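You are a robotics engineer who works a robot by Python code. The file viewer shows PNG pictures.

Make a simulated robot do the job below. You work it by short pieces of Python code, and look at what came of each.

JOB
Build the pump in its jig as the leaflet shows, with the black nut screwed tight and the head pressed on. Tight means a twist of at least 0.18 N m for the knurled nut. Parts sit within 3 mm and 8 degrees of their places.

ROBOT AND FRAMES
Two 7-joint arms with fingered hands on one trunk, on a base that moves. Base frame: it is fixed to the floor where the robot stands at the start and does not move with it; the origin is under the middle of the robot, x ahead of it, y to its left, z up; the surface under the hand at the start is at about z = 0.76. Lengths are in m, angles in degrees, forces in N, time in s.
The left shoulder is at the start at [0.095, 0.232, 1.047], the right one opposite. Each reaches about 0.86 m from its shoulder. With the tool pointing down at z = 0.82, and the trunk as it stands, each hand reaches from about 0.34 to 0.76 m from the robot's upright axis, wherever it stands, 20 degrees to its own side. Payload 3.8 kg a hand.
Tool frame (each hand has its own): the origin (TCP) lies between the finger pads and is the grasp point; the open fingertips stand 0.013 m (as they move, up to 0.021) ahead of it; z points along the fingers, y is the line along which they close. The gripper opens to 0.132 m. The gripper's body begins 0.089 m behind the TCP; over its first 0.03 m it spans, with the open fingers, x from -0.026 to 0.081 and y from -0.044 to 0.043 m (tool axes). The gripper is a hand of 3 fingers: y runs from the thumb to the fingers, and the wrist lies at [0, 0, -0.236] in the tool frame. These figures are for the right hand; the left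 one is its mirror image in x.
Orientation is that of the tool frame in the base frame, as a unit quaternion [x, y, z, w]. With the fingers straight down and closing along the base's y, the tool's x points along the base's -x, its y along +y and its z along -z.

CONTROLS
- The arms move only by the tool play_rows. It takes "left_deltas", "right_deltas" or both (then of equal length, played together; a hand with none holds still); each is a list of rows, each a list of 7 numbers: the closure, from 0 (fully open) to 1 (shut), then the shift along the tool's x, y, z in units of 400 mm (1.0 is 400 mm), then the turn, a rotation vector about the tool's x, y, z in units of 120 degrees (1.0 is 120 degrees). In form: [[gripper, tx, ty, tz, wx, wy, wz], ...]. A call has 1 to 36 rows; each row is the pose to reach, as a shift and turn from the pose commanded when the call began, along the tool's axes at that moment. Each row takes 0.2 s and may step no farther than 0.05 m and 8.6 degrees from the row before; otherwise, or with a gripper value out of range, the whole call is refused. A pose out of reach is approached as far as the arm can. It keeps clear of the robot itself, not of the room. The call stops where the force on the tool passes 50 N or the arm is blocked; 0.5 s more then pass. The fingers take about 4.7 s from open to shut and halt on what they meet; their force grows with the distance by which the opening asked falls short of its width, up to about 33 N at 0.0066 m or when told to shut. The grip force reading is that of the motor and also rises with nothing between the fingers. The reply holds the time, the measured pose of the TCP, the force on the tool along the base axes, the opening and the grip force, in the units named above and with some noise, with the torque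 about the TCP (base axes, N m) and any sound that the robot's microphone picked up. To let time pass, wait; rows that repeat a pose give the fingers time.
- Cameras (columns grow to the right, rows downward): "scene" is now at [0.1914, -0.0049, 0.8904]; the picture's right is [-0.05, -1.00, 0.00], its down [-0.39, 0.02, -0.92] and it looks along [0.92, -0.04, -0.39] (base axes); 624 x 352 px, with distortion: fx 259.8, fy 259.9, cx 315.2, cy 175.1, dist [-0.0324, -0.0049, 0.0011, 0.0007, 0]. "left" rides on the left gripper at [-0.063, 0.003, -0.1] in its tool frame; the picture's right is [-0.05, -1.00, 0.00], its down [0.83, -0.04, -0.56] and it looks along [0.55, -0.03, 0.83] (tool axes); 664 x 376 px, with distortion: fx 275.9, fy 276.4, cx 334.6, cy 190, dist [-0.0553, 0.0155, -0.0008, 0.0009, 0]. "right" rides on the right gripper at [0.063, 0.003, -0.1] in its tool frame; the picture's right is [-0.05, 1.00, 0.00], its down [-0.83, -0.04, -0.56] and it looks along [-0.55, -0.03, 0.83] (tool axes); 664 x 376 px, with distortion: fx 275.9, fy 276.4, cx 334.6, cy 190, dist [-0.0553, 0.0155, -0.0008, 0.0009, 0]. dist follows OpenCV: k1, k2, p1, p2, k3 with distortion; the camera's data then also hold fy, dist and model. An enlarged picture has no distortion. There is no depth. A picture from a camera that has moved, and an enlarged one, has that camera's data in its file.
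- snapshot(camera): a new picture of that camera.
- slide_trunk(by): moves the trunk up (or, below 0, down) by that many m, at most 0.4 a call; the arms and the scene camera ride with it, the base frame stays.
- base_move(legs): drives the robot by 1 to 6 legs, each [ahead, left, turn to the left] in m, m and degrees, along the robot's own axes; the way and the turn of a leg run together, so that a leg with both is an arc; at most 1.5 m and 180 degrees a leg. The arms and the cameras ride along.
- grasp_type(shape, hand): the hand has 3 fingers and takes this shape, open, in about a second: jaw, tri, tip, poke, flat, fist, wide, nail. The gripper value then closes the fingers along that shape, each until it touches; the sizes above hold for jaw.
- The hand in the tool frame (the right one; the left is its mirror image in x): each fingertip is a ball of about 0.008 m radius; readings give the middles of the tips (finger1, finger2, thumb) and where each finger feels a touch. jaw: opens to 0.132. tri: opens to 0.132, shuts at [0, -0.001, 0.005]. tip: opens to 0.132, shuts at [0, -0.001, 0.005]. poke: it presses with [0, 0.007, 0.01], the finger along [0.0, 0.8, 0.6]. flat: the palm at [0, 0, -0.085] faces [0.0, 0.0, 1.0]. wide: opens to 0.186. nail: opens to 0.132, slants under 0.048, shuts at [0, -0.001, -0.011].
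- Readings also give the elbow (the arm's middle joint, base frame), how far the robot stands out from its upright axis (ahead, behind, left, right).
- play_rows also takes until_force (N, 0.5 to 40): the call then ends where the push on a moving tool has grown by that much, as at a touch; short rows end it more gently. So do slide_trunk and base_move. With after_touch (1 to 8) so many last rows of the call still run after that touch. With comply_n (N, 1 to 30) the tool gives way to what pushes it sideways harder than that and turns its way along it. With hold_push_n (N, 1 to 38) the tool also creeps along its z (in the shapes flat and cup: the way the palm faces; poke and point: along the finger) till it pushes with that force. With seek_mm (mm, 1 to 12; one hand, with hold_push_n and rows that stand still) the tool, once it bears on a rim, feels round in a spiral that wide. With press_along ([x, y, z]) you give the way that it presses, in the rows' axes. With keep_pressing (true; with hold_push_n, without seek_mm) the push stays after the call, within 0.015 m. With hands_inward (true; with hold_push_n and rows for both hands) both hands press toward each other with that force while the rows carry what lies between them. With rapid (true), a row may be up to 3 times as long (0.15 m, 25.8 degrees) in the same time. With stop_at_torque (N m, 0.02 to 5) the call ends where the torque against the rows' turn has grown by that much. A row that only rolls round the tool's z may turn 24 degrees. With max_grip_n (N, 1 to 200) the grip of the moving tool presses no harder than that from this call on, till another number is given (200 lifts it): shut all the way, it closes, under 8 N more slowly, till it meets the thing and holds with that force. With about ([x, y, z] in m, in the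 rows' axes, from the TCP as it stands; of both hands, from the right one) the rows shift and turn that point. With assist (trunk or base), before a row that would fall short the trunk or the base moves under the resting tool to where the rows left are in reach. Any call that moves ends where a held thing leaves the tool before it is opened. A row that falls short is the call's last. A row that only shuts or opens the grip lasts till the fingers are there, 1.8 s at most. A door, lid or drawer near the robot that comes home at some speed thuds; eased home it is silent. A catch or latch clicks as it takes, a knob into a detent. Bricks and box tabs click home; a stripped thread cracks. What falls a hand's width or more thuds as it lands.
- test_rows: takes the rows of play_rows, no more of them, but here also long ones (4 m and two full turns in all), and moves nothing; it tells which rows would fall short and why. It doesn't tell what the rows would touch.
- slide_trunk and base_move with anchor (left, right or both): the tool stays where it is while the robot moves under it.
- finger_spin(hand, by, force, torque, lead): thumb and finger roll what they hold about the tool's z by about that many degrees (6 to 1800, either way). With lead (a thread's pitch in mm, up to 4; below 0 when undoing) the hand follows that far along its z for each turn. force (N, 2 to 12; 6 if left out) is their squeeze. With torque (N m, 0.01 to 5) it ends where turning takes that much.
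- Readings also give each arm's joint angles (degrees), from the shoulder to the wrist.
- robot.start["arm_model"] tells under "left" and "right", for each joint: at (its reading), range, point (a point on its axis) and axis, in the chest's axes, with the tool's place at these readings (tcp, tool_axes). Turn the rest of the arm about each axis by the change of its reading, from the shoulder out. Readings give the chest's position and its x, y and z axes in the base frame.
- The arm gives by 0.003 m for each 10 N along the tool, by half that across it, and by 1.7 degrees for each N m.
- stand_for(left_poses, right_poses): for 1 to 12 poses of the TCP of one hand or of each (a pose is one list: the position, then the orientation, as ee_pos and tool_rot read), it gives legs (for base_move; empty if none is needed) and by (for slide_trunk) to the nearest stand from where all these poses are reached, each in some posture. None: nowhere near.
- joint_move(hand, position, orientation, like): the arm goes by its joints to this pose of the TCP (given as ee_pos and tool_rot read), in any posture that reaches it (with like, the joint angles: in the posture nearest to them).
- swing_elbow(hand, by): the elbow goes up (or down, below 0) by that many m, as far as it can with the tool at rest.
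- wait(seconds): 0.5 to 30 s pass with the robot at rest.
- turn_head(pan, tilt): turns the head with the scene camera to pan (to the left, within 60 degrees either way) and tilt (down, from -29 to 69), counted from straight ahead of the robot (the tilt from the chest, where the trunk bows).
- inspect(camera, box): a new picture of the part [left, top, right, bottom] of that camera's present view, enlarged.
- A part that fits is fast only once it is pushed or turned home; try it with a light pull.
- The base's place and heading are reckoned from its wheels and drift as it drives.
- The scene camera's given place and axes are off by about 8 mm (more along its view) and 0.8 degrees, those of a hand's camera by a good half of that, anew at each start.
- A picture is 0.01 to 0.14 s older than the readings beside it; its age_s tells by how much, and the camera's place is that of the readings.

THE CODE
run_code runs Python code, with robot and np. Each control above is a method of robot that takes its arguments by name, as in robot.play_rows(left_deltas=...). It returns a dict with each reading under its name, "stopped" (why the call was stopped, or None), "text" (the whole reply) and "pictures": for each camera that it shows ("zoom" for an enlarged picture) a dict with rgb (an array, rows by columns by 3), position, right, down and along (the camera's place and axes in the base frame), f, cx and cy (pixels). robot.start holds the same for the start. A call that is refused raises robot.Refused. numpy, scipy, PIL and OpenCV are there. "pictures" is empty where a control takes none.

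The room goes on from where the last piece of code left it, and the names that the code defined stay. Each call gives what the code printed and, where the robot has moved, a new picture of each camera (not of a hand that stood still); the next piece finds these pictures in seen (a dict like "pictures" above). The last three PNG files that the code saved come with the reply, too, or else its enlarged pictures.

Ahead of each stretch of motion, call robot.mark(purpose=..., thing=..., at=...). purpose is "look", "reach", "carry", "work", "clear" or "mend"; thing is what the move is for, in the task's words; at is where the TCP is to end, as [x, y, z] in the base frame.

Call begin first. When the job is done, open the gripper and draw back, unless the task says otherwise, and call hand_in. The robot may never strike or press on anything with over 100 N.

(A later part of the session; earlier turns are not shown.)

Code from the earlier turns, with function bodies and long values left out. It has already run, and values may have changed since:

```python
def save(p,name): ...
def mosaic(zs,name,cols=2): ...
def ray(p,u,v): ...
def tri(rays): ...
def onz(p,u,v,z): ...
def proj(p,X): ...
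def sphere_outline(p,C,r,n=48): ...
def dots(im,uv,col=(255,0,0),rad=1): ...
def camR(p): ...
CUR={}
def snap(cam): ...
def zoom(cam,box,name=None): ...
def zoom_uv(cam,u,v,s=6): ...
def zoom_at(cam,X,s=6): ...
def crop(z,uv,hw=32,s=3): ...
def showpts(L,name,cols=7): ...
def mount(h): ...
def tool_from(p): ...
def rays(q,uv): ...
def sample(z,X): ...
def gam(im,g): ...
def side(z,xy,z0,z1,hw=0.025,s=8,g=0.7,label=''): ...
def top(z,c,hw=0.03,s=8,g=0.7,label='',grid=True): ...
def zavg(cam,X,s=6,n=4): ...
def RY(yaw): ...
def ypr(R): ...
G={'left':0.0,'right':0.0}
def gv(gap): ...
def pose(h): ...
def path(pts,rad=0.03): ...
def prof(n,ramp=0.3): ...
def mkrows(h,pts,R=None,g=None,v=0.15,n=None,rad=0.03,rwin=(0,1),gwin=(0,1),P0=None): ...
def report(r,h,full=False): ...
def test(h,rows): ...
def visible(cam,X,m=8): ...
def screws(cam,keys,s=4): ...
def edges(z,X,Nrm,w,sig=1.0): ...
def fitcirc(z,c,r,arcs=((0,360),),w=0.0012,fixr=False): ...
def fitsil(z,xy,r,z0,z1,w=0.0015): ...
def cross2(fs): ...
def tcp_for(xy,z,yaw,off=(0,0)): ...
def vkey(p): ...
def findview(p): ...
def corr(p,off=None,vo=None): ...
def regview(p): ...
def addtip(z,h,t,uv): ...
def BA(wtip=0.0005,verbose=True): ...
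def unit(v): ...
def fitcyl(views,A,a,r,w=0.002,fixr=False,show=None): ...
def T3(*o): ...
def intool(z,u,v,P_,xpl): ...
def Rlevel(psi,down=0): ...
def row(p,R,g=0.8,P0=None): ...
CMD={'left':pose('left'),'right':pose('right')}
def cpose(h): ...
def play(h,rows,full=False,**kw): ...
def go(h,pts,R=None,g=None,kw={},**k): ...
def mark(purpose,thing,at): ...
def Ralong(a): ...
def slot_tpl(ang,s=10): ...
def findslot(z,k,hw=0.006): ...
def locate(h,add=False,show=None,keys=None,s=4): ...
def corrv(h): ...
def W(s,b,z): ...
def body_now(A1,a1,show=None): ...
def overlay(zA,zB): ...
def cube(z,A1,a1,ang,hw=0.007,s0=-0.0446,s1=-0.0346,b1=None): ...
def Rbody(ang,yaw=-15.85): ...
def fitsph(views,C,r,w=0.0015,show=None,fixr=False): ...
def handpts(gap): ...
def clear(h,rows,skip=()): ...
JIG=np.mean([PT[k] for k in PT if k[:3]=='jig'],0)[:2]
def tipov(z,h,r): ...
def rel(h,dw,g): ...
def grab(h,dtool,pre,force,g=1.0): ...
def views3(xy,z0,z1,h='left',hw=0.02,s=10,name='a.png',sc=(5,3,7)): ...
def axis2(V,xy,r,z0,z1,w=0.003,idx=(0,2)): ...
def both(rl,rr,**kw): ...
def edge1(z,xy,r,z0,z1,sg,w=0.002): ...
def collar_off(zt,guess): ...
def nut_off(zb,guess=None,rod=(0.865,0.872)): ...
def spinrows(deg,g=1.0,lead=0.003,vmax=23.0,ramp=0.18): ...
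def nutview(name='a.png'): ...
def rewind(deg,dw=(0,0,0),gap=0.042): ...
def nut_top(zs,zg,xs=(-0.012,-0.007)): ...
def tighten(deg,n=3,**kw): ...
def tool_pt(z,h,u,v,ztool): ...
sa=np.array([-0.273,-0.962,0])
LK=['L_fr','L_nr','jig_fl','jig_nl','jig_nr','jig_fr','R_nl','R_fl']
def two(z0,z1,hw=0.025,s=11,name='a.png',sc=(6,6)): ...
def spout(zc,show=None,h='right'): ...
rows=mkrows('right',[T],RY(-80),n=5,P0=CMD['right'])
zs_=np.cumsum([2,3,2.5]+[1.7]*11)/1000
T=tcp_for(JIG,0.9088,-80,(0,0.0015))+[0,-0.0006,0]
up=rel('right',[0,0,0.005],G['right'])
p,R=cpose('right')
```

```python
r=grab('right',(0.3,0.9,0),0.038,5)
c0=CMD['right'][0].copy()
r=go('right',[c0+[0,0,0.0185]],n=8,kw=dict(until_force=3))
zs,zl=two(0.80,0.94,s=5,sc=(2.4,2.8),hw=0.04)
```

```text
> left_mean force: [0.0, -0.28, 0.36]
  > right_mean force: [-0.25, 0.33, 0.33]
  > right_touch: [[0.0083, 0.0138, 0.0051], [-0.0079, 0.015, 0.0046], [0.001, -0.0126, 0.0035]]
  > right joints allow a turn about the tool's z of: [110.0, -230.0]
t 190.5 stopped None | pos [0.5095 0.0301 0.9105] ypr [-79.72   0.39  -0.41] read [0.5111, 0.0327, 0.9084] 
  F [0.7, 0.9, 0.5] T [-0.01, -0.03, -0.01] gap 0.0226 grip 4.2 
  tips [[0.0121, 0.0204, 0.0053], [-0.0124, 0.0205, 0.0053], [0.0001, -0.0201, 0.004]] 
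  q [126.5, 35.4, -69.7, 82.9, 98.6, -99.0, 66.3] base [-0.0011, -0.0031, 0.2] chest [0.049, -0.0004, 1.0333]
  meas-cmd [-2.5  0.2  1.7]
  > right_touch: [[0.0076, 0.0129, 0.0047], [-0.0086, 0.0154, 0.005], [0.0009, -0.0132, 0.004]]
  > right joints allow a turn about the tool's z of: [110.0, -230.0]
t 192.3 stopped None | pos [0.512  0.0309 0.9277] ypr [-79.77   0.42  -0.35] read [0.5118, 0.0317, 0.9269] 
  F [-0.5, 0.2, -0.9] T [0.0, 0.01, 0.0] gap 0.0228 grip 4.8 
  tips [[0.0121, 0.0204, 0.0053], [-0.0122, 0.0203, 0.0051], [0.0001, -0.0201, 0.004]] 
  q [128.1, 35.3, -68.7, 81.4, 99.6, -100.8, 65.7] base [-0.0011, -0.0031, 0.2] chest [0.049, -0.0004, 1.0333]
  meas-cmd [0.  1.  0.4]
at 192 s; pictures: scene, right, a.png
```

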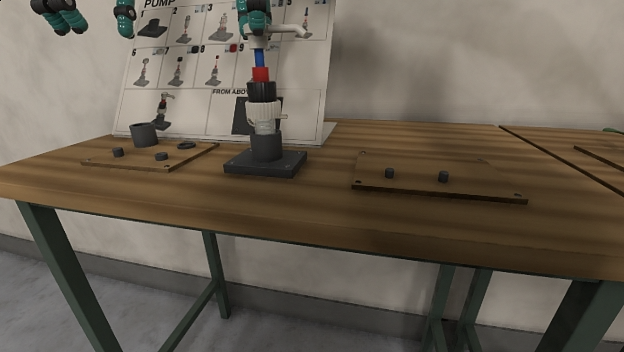

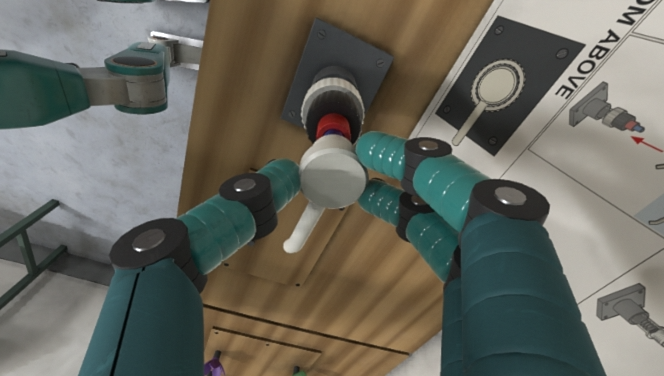

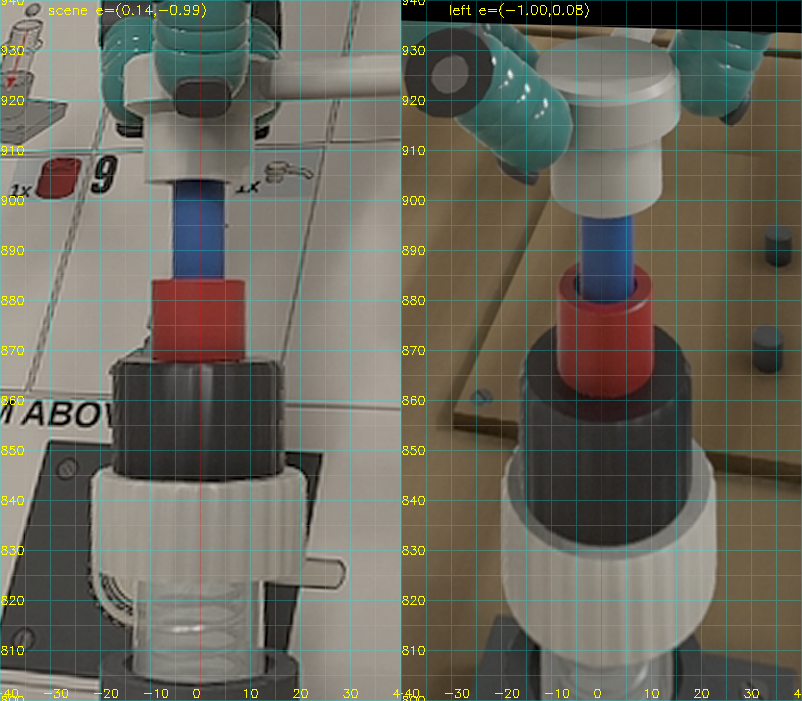

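```python
mark('work','pump head',c0)
r=go('right',[c0+[0,0,-0.001]],n=7,kw=dict(until_force=4))
PE=np.array([0.46,-0.14,0.985])
mark('clear','pump head',PE)
r=play('right',[[gv(0.046),0,0,0,0,0,0]])
c=CMD['right'][0]
rows=mkrows('right',[c+[0,0,0.06],PE],g=gv(0.09),n=12,rad=0.028,P0=CMD['right'])
t=robot.test_rows(right_deltas=rows)['text']; print(t)
if t.startswith('every'): r=play('right',rows)
locate('left',keys=LK,s=6); locate('right')
zs,zl=two(0.77,0.92,s=6,sc=(2.3,2.6),hw=0.06)
X=np.r_[JIG,0.9042]+0.032*sa
A_,a_,_=fitcyl([(zoom_at('left',X,8),-0.004,0.008),(zoom_at('scene',X,6),-0.012,0.008)],X,sa,0.00405,w=0.003,fixr=True,show='b.png'); print('spout yaw',np.degrees(np.arctan2(a_[1],a_[0])))
mosaic([zoom('scene',[195,35,345,185]),zoom('scene',[140,86,200,136]),zoom('left',[270,180,480,376]),zoom_at('left',np.r_[JIG,0.81],9)],'c.png')
```

```text
> right_touch: [[0.0078, 0.0133, 0.0043], [-0.0075, 0.015, 0.0052], [0.0011, -0.0138, 0.0044]]
  > right joints allow a turn about the tool's z of: [110.0, -230.0]
t 194.1 stopped None | pos [0.5106 0.0307 0.9097] ypr [-79.75   0.36  -0.43] read [0.512, 0.0308, 0.9088] 
  F [0.1, -0.5, 1.1] T [-0.01, -0.01, 0.01] gap 0.0229 grip 5.1 
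  tips [[0.0121, 0.0204, 0.0053], [-0.0122, 0.0203, 0.0051], [0.0001, -0.0201, 0.004]] 
  q [126.2, 35.2, -69.3, 82.7, 98.2, -99.3, 66.2] base [-0.0011, -0.0031, 0.2] chest [0.0489, -0.0004, 1.0333]
  meas-cmd [-1.4  0.7  1.9]
  > left_mean force: [0.13, -0.03, 0.13]
  > right_mean force: [-0.08, 0.13, 1.07]
  > right joints allow a turn about the tool's z of: [110.0, -230.0]
t 195.5 stopped None | pos [0.5113 0.0309 0.9082] ypr [-79.72   0.37  -0.43] read [0.5124, 0.0307, 0.9073] 
  F [-0.4, -0.1, -0.9] T [0.01, 0.01, 0.01] gap 0.0454 grip 0.1 
  tips [[0.0118, 0.0309, 0.0047], [-0.0123, 0.0303, 0.0052], [-0.0002, -0.032, 0.0042]] 
  q [126.2, 35.2, -69.3, 82.7, 98.1, -99.3, 66.2] base [-0.0011, -0.0031, 0.2] chest [0.049, -0.0004, 1.0333]
  meas-cmd [-0.6  0.9  0.4]
every row is in reach
right fingertips at the last pose, as now bent (base frame): [[0.49, -0.122, 0.98], [0.494, -0.146, 0.98], [0.43, -0.145, 0.982]]
  > right joints allow a turn about the tool's z of: [110.0, -230.0]
t 198.4 stopped None | pos [ 0.4616 -0.1404  0.9847] ypr [-79.76   0.23  -0.24] read [0.4626, -0.141, 0.986] 
  F [0.1, -0.8, 0.2] T [0.0, -0.03, -0.01] gap 0.0886 grip 0.1 
  tips [[0.0121, 0.053, 0.0045], [-0.0126, 0.0525, 0.0068], [-0.0009, -0.0538, 0.0043]] 
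  q [129.5, 66.8, -66.5, 106.6, 112.1, -103.6, 62.6] base [-0.0011, -0.0031, 0.2] chest [0.0503, -0.0007, 1.0336]
  meas-cmd [ 1.6 -0.4 -0.3]
locate left ['L_fr', 'L_nr', 'jig_fl', 'jig_nl', 'jig_nr', 'R_nl', 'R_fl'] d [-0.81  1.51  0.5 ] [0.06 0.01 0.  ] max res 1.2
locate right ['R_fl', 'R_fr', 'R_nr'] d [-0.98 -0.13  0.15] [-0.08  0.07  0.03] max res 0.4
cyl [0.5021 0.0001 0.9042] [-0.3037 -0.9526 -0.0155] r 0.00405 med res 0.035
spout yaw -107.6821780051122
at 198 s; pictures: scene, right, a.png, b.png, c.png
```

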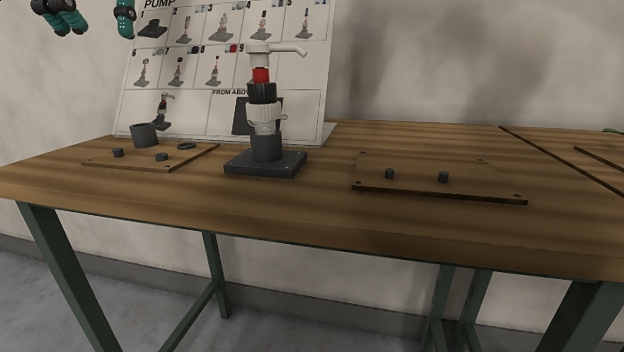

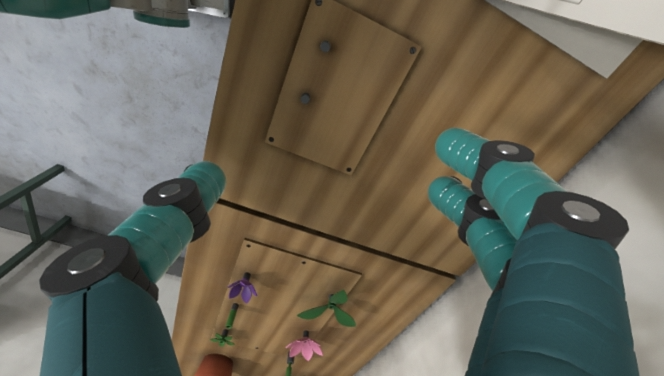

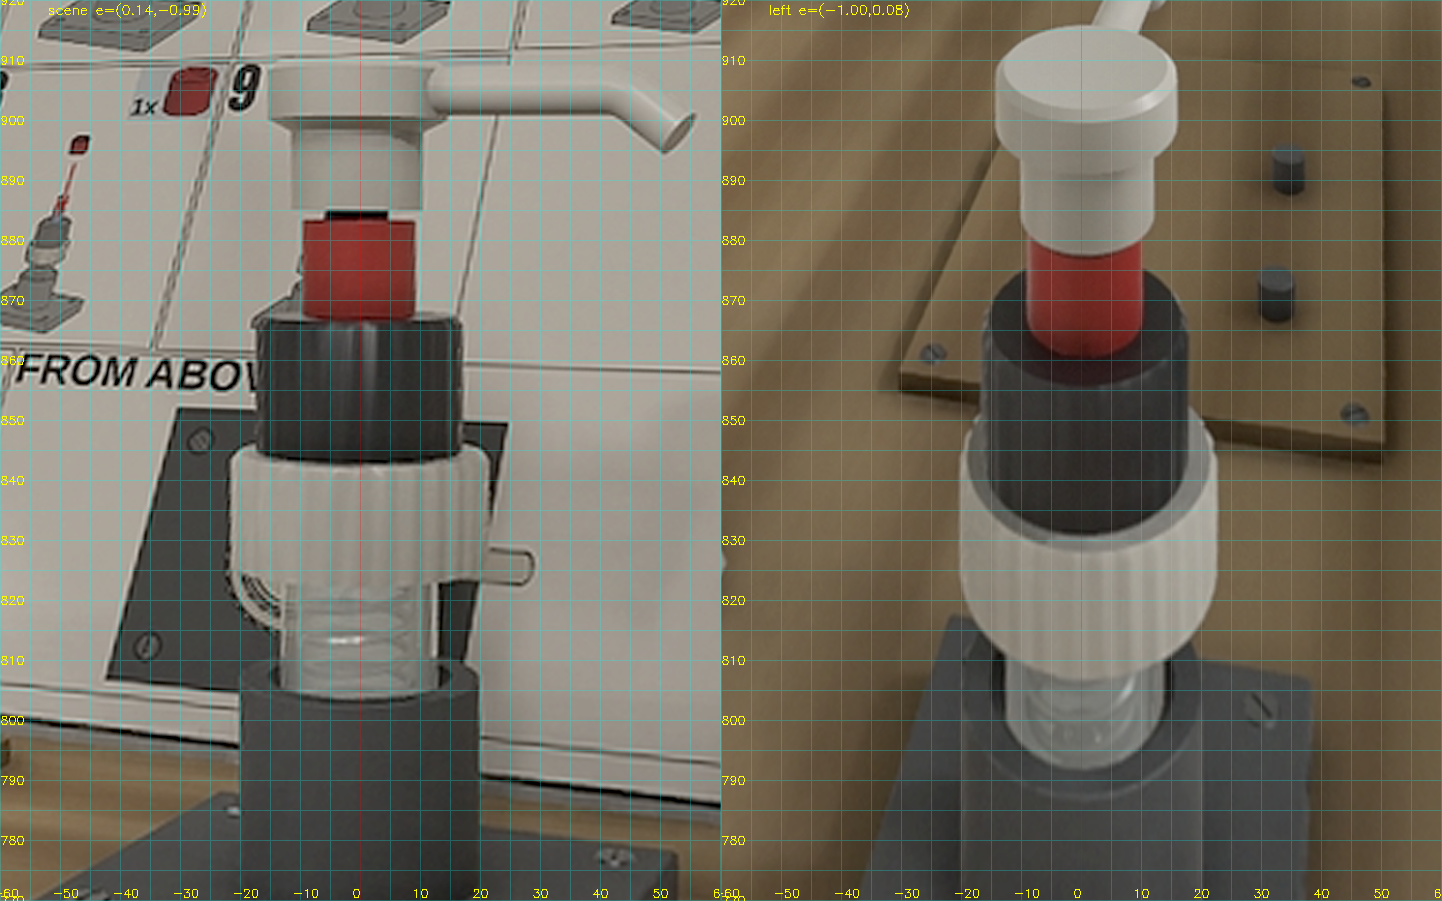

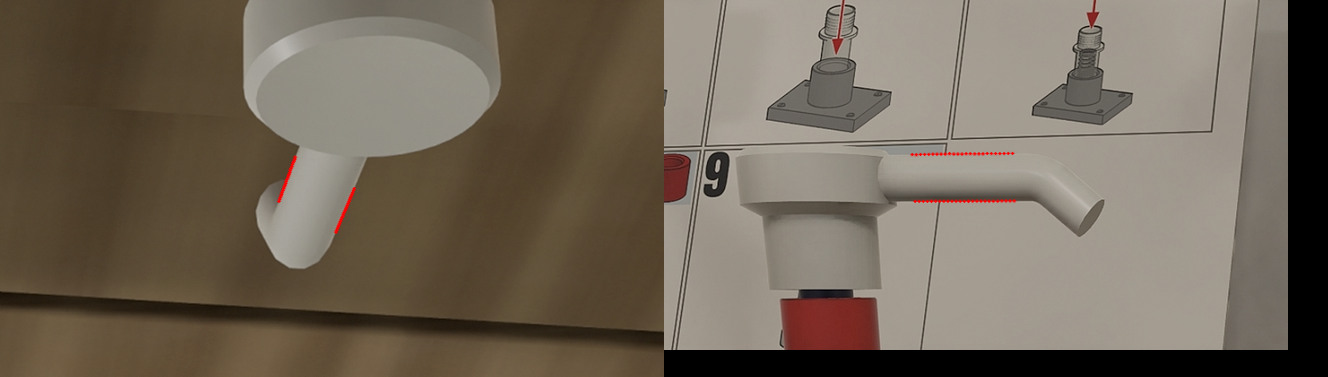

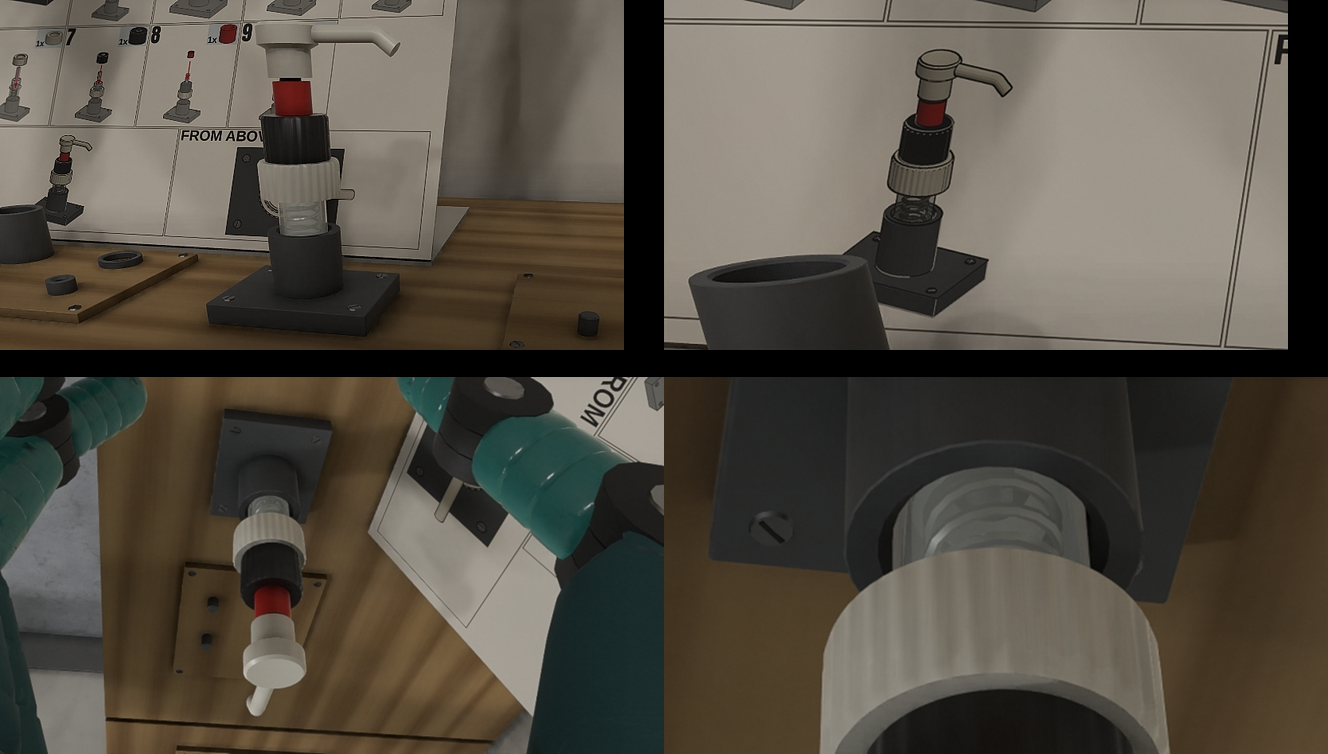

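Request:
hand_in()

```text
Handed in.
```

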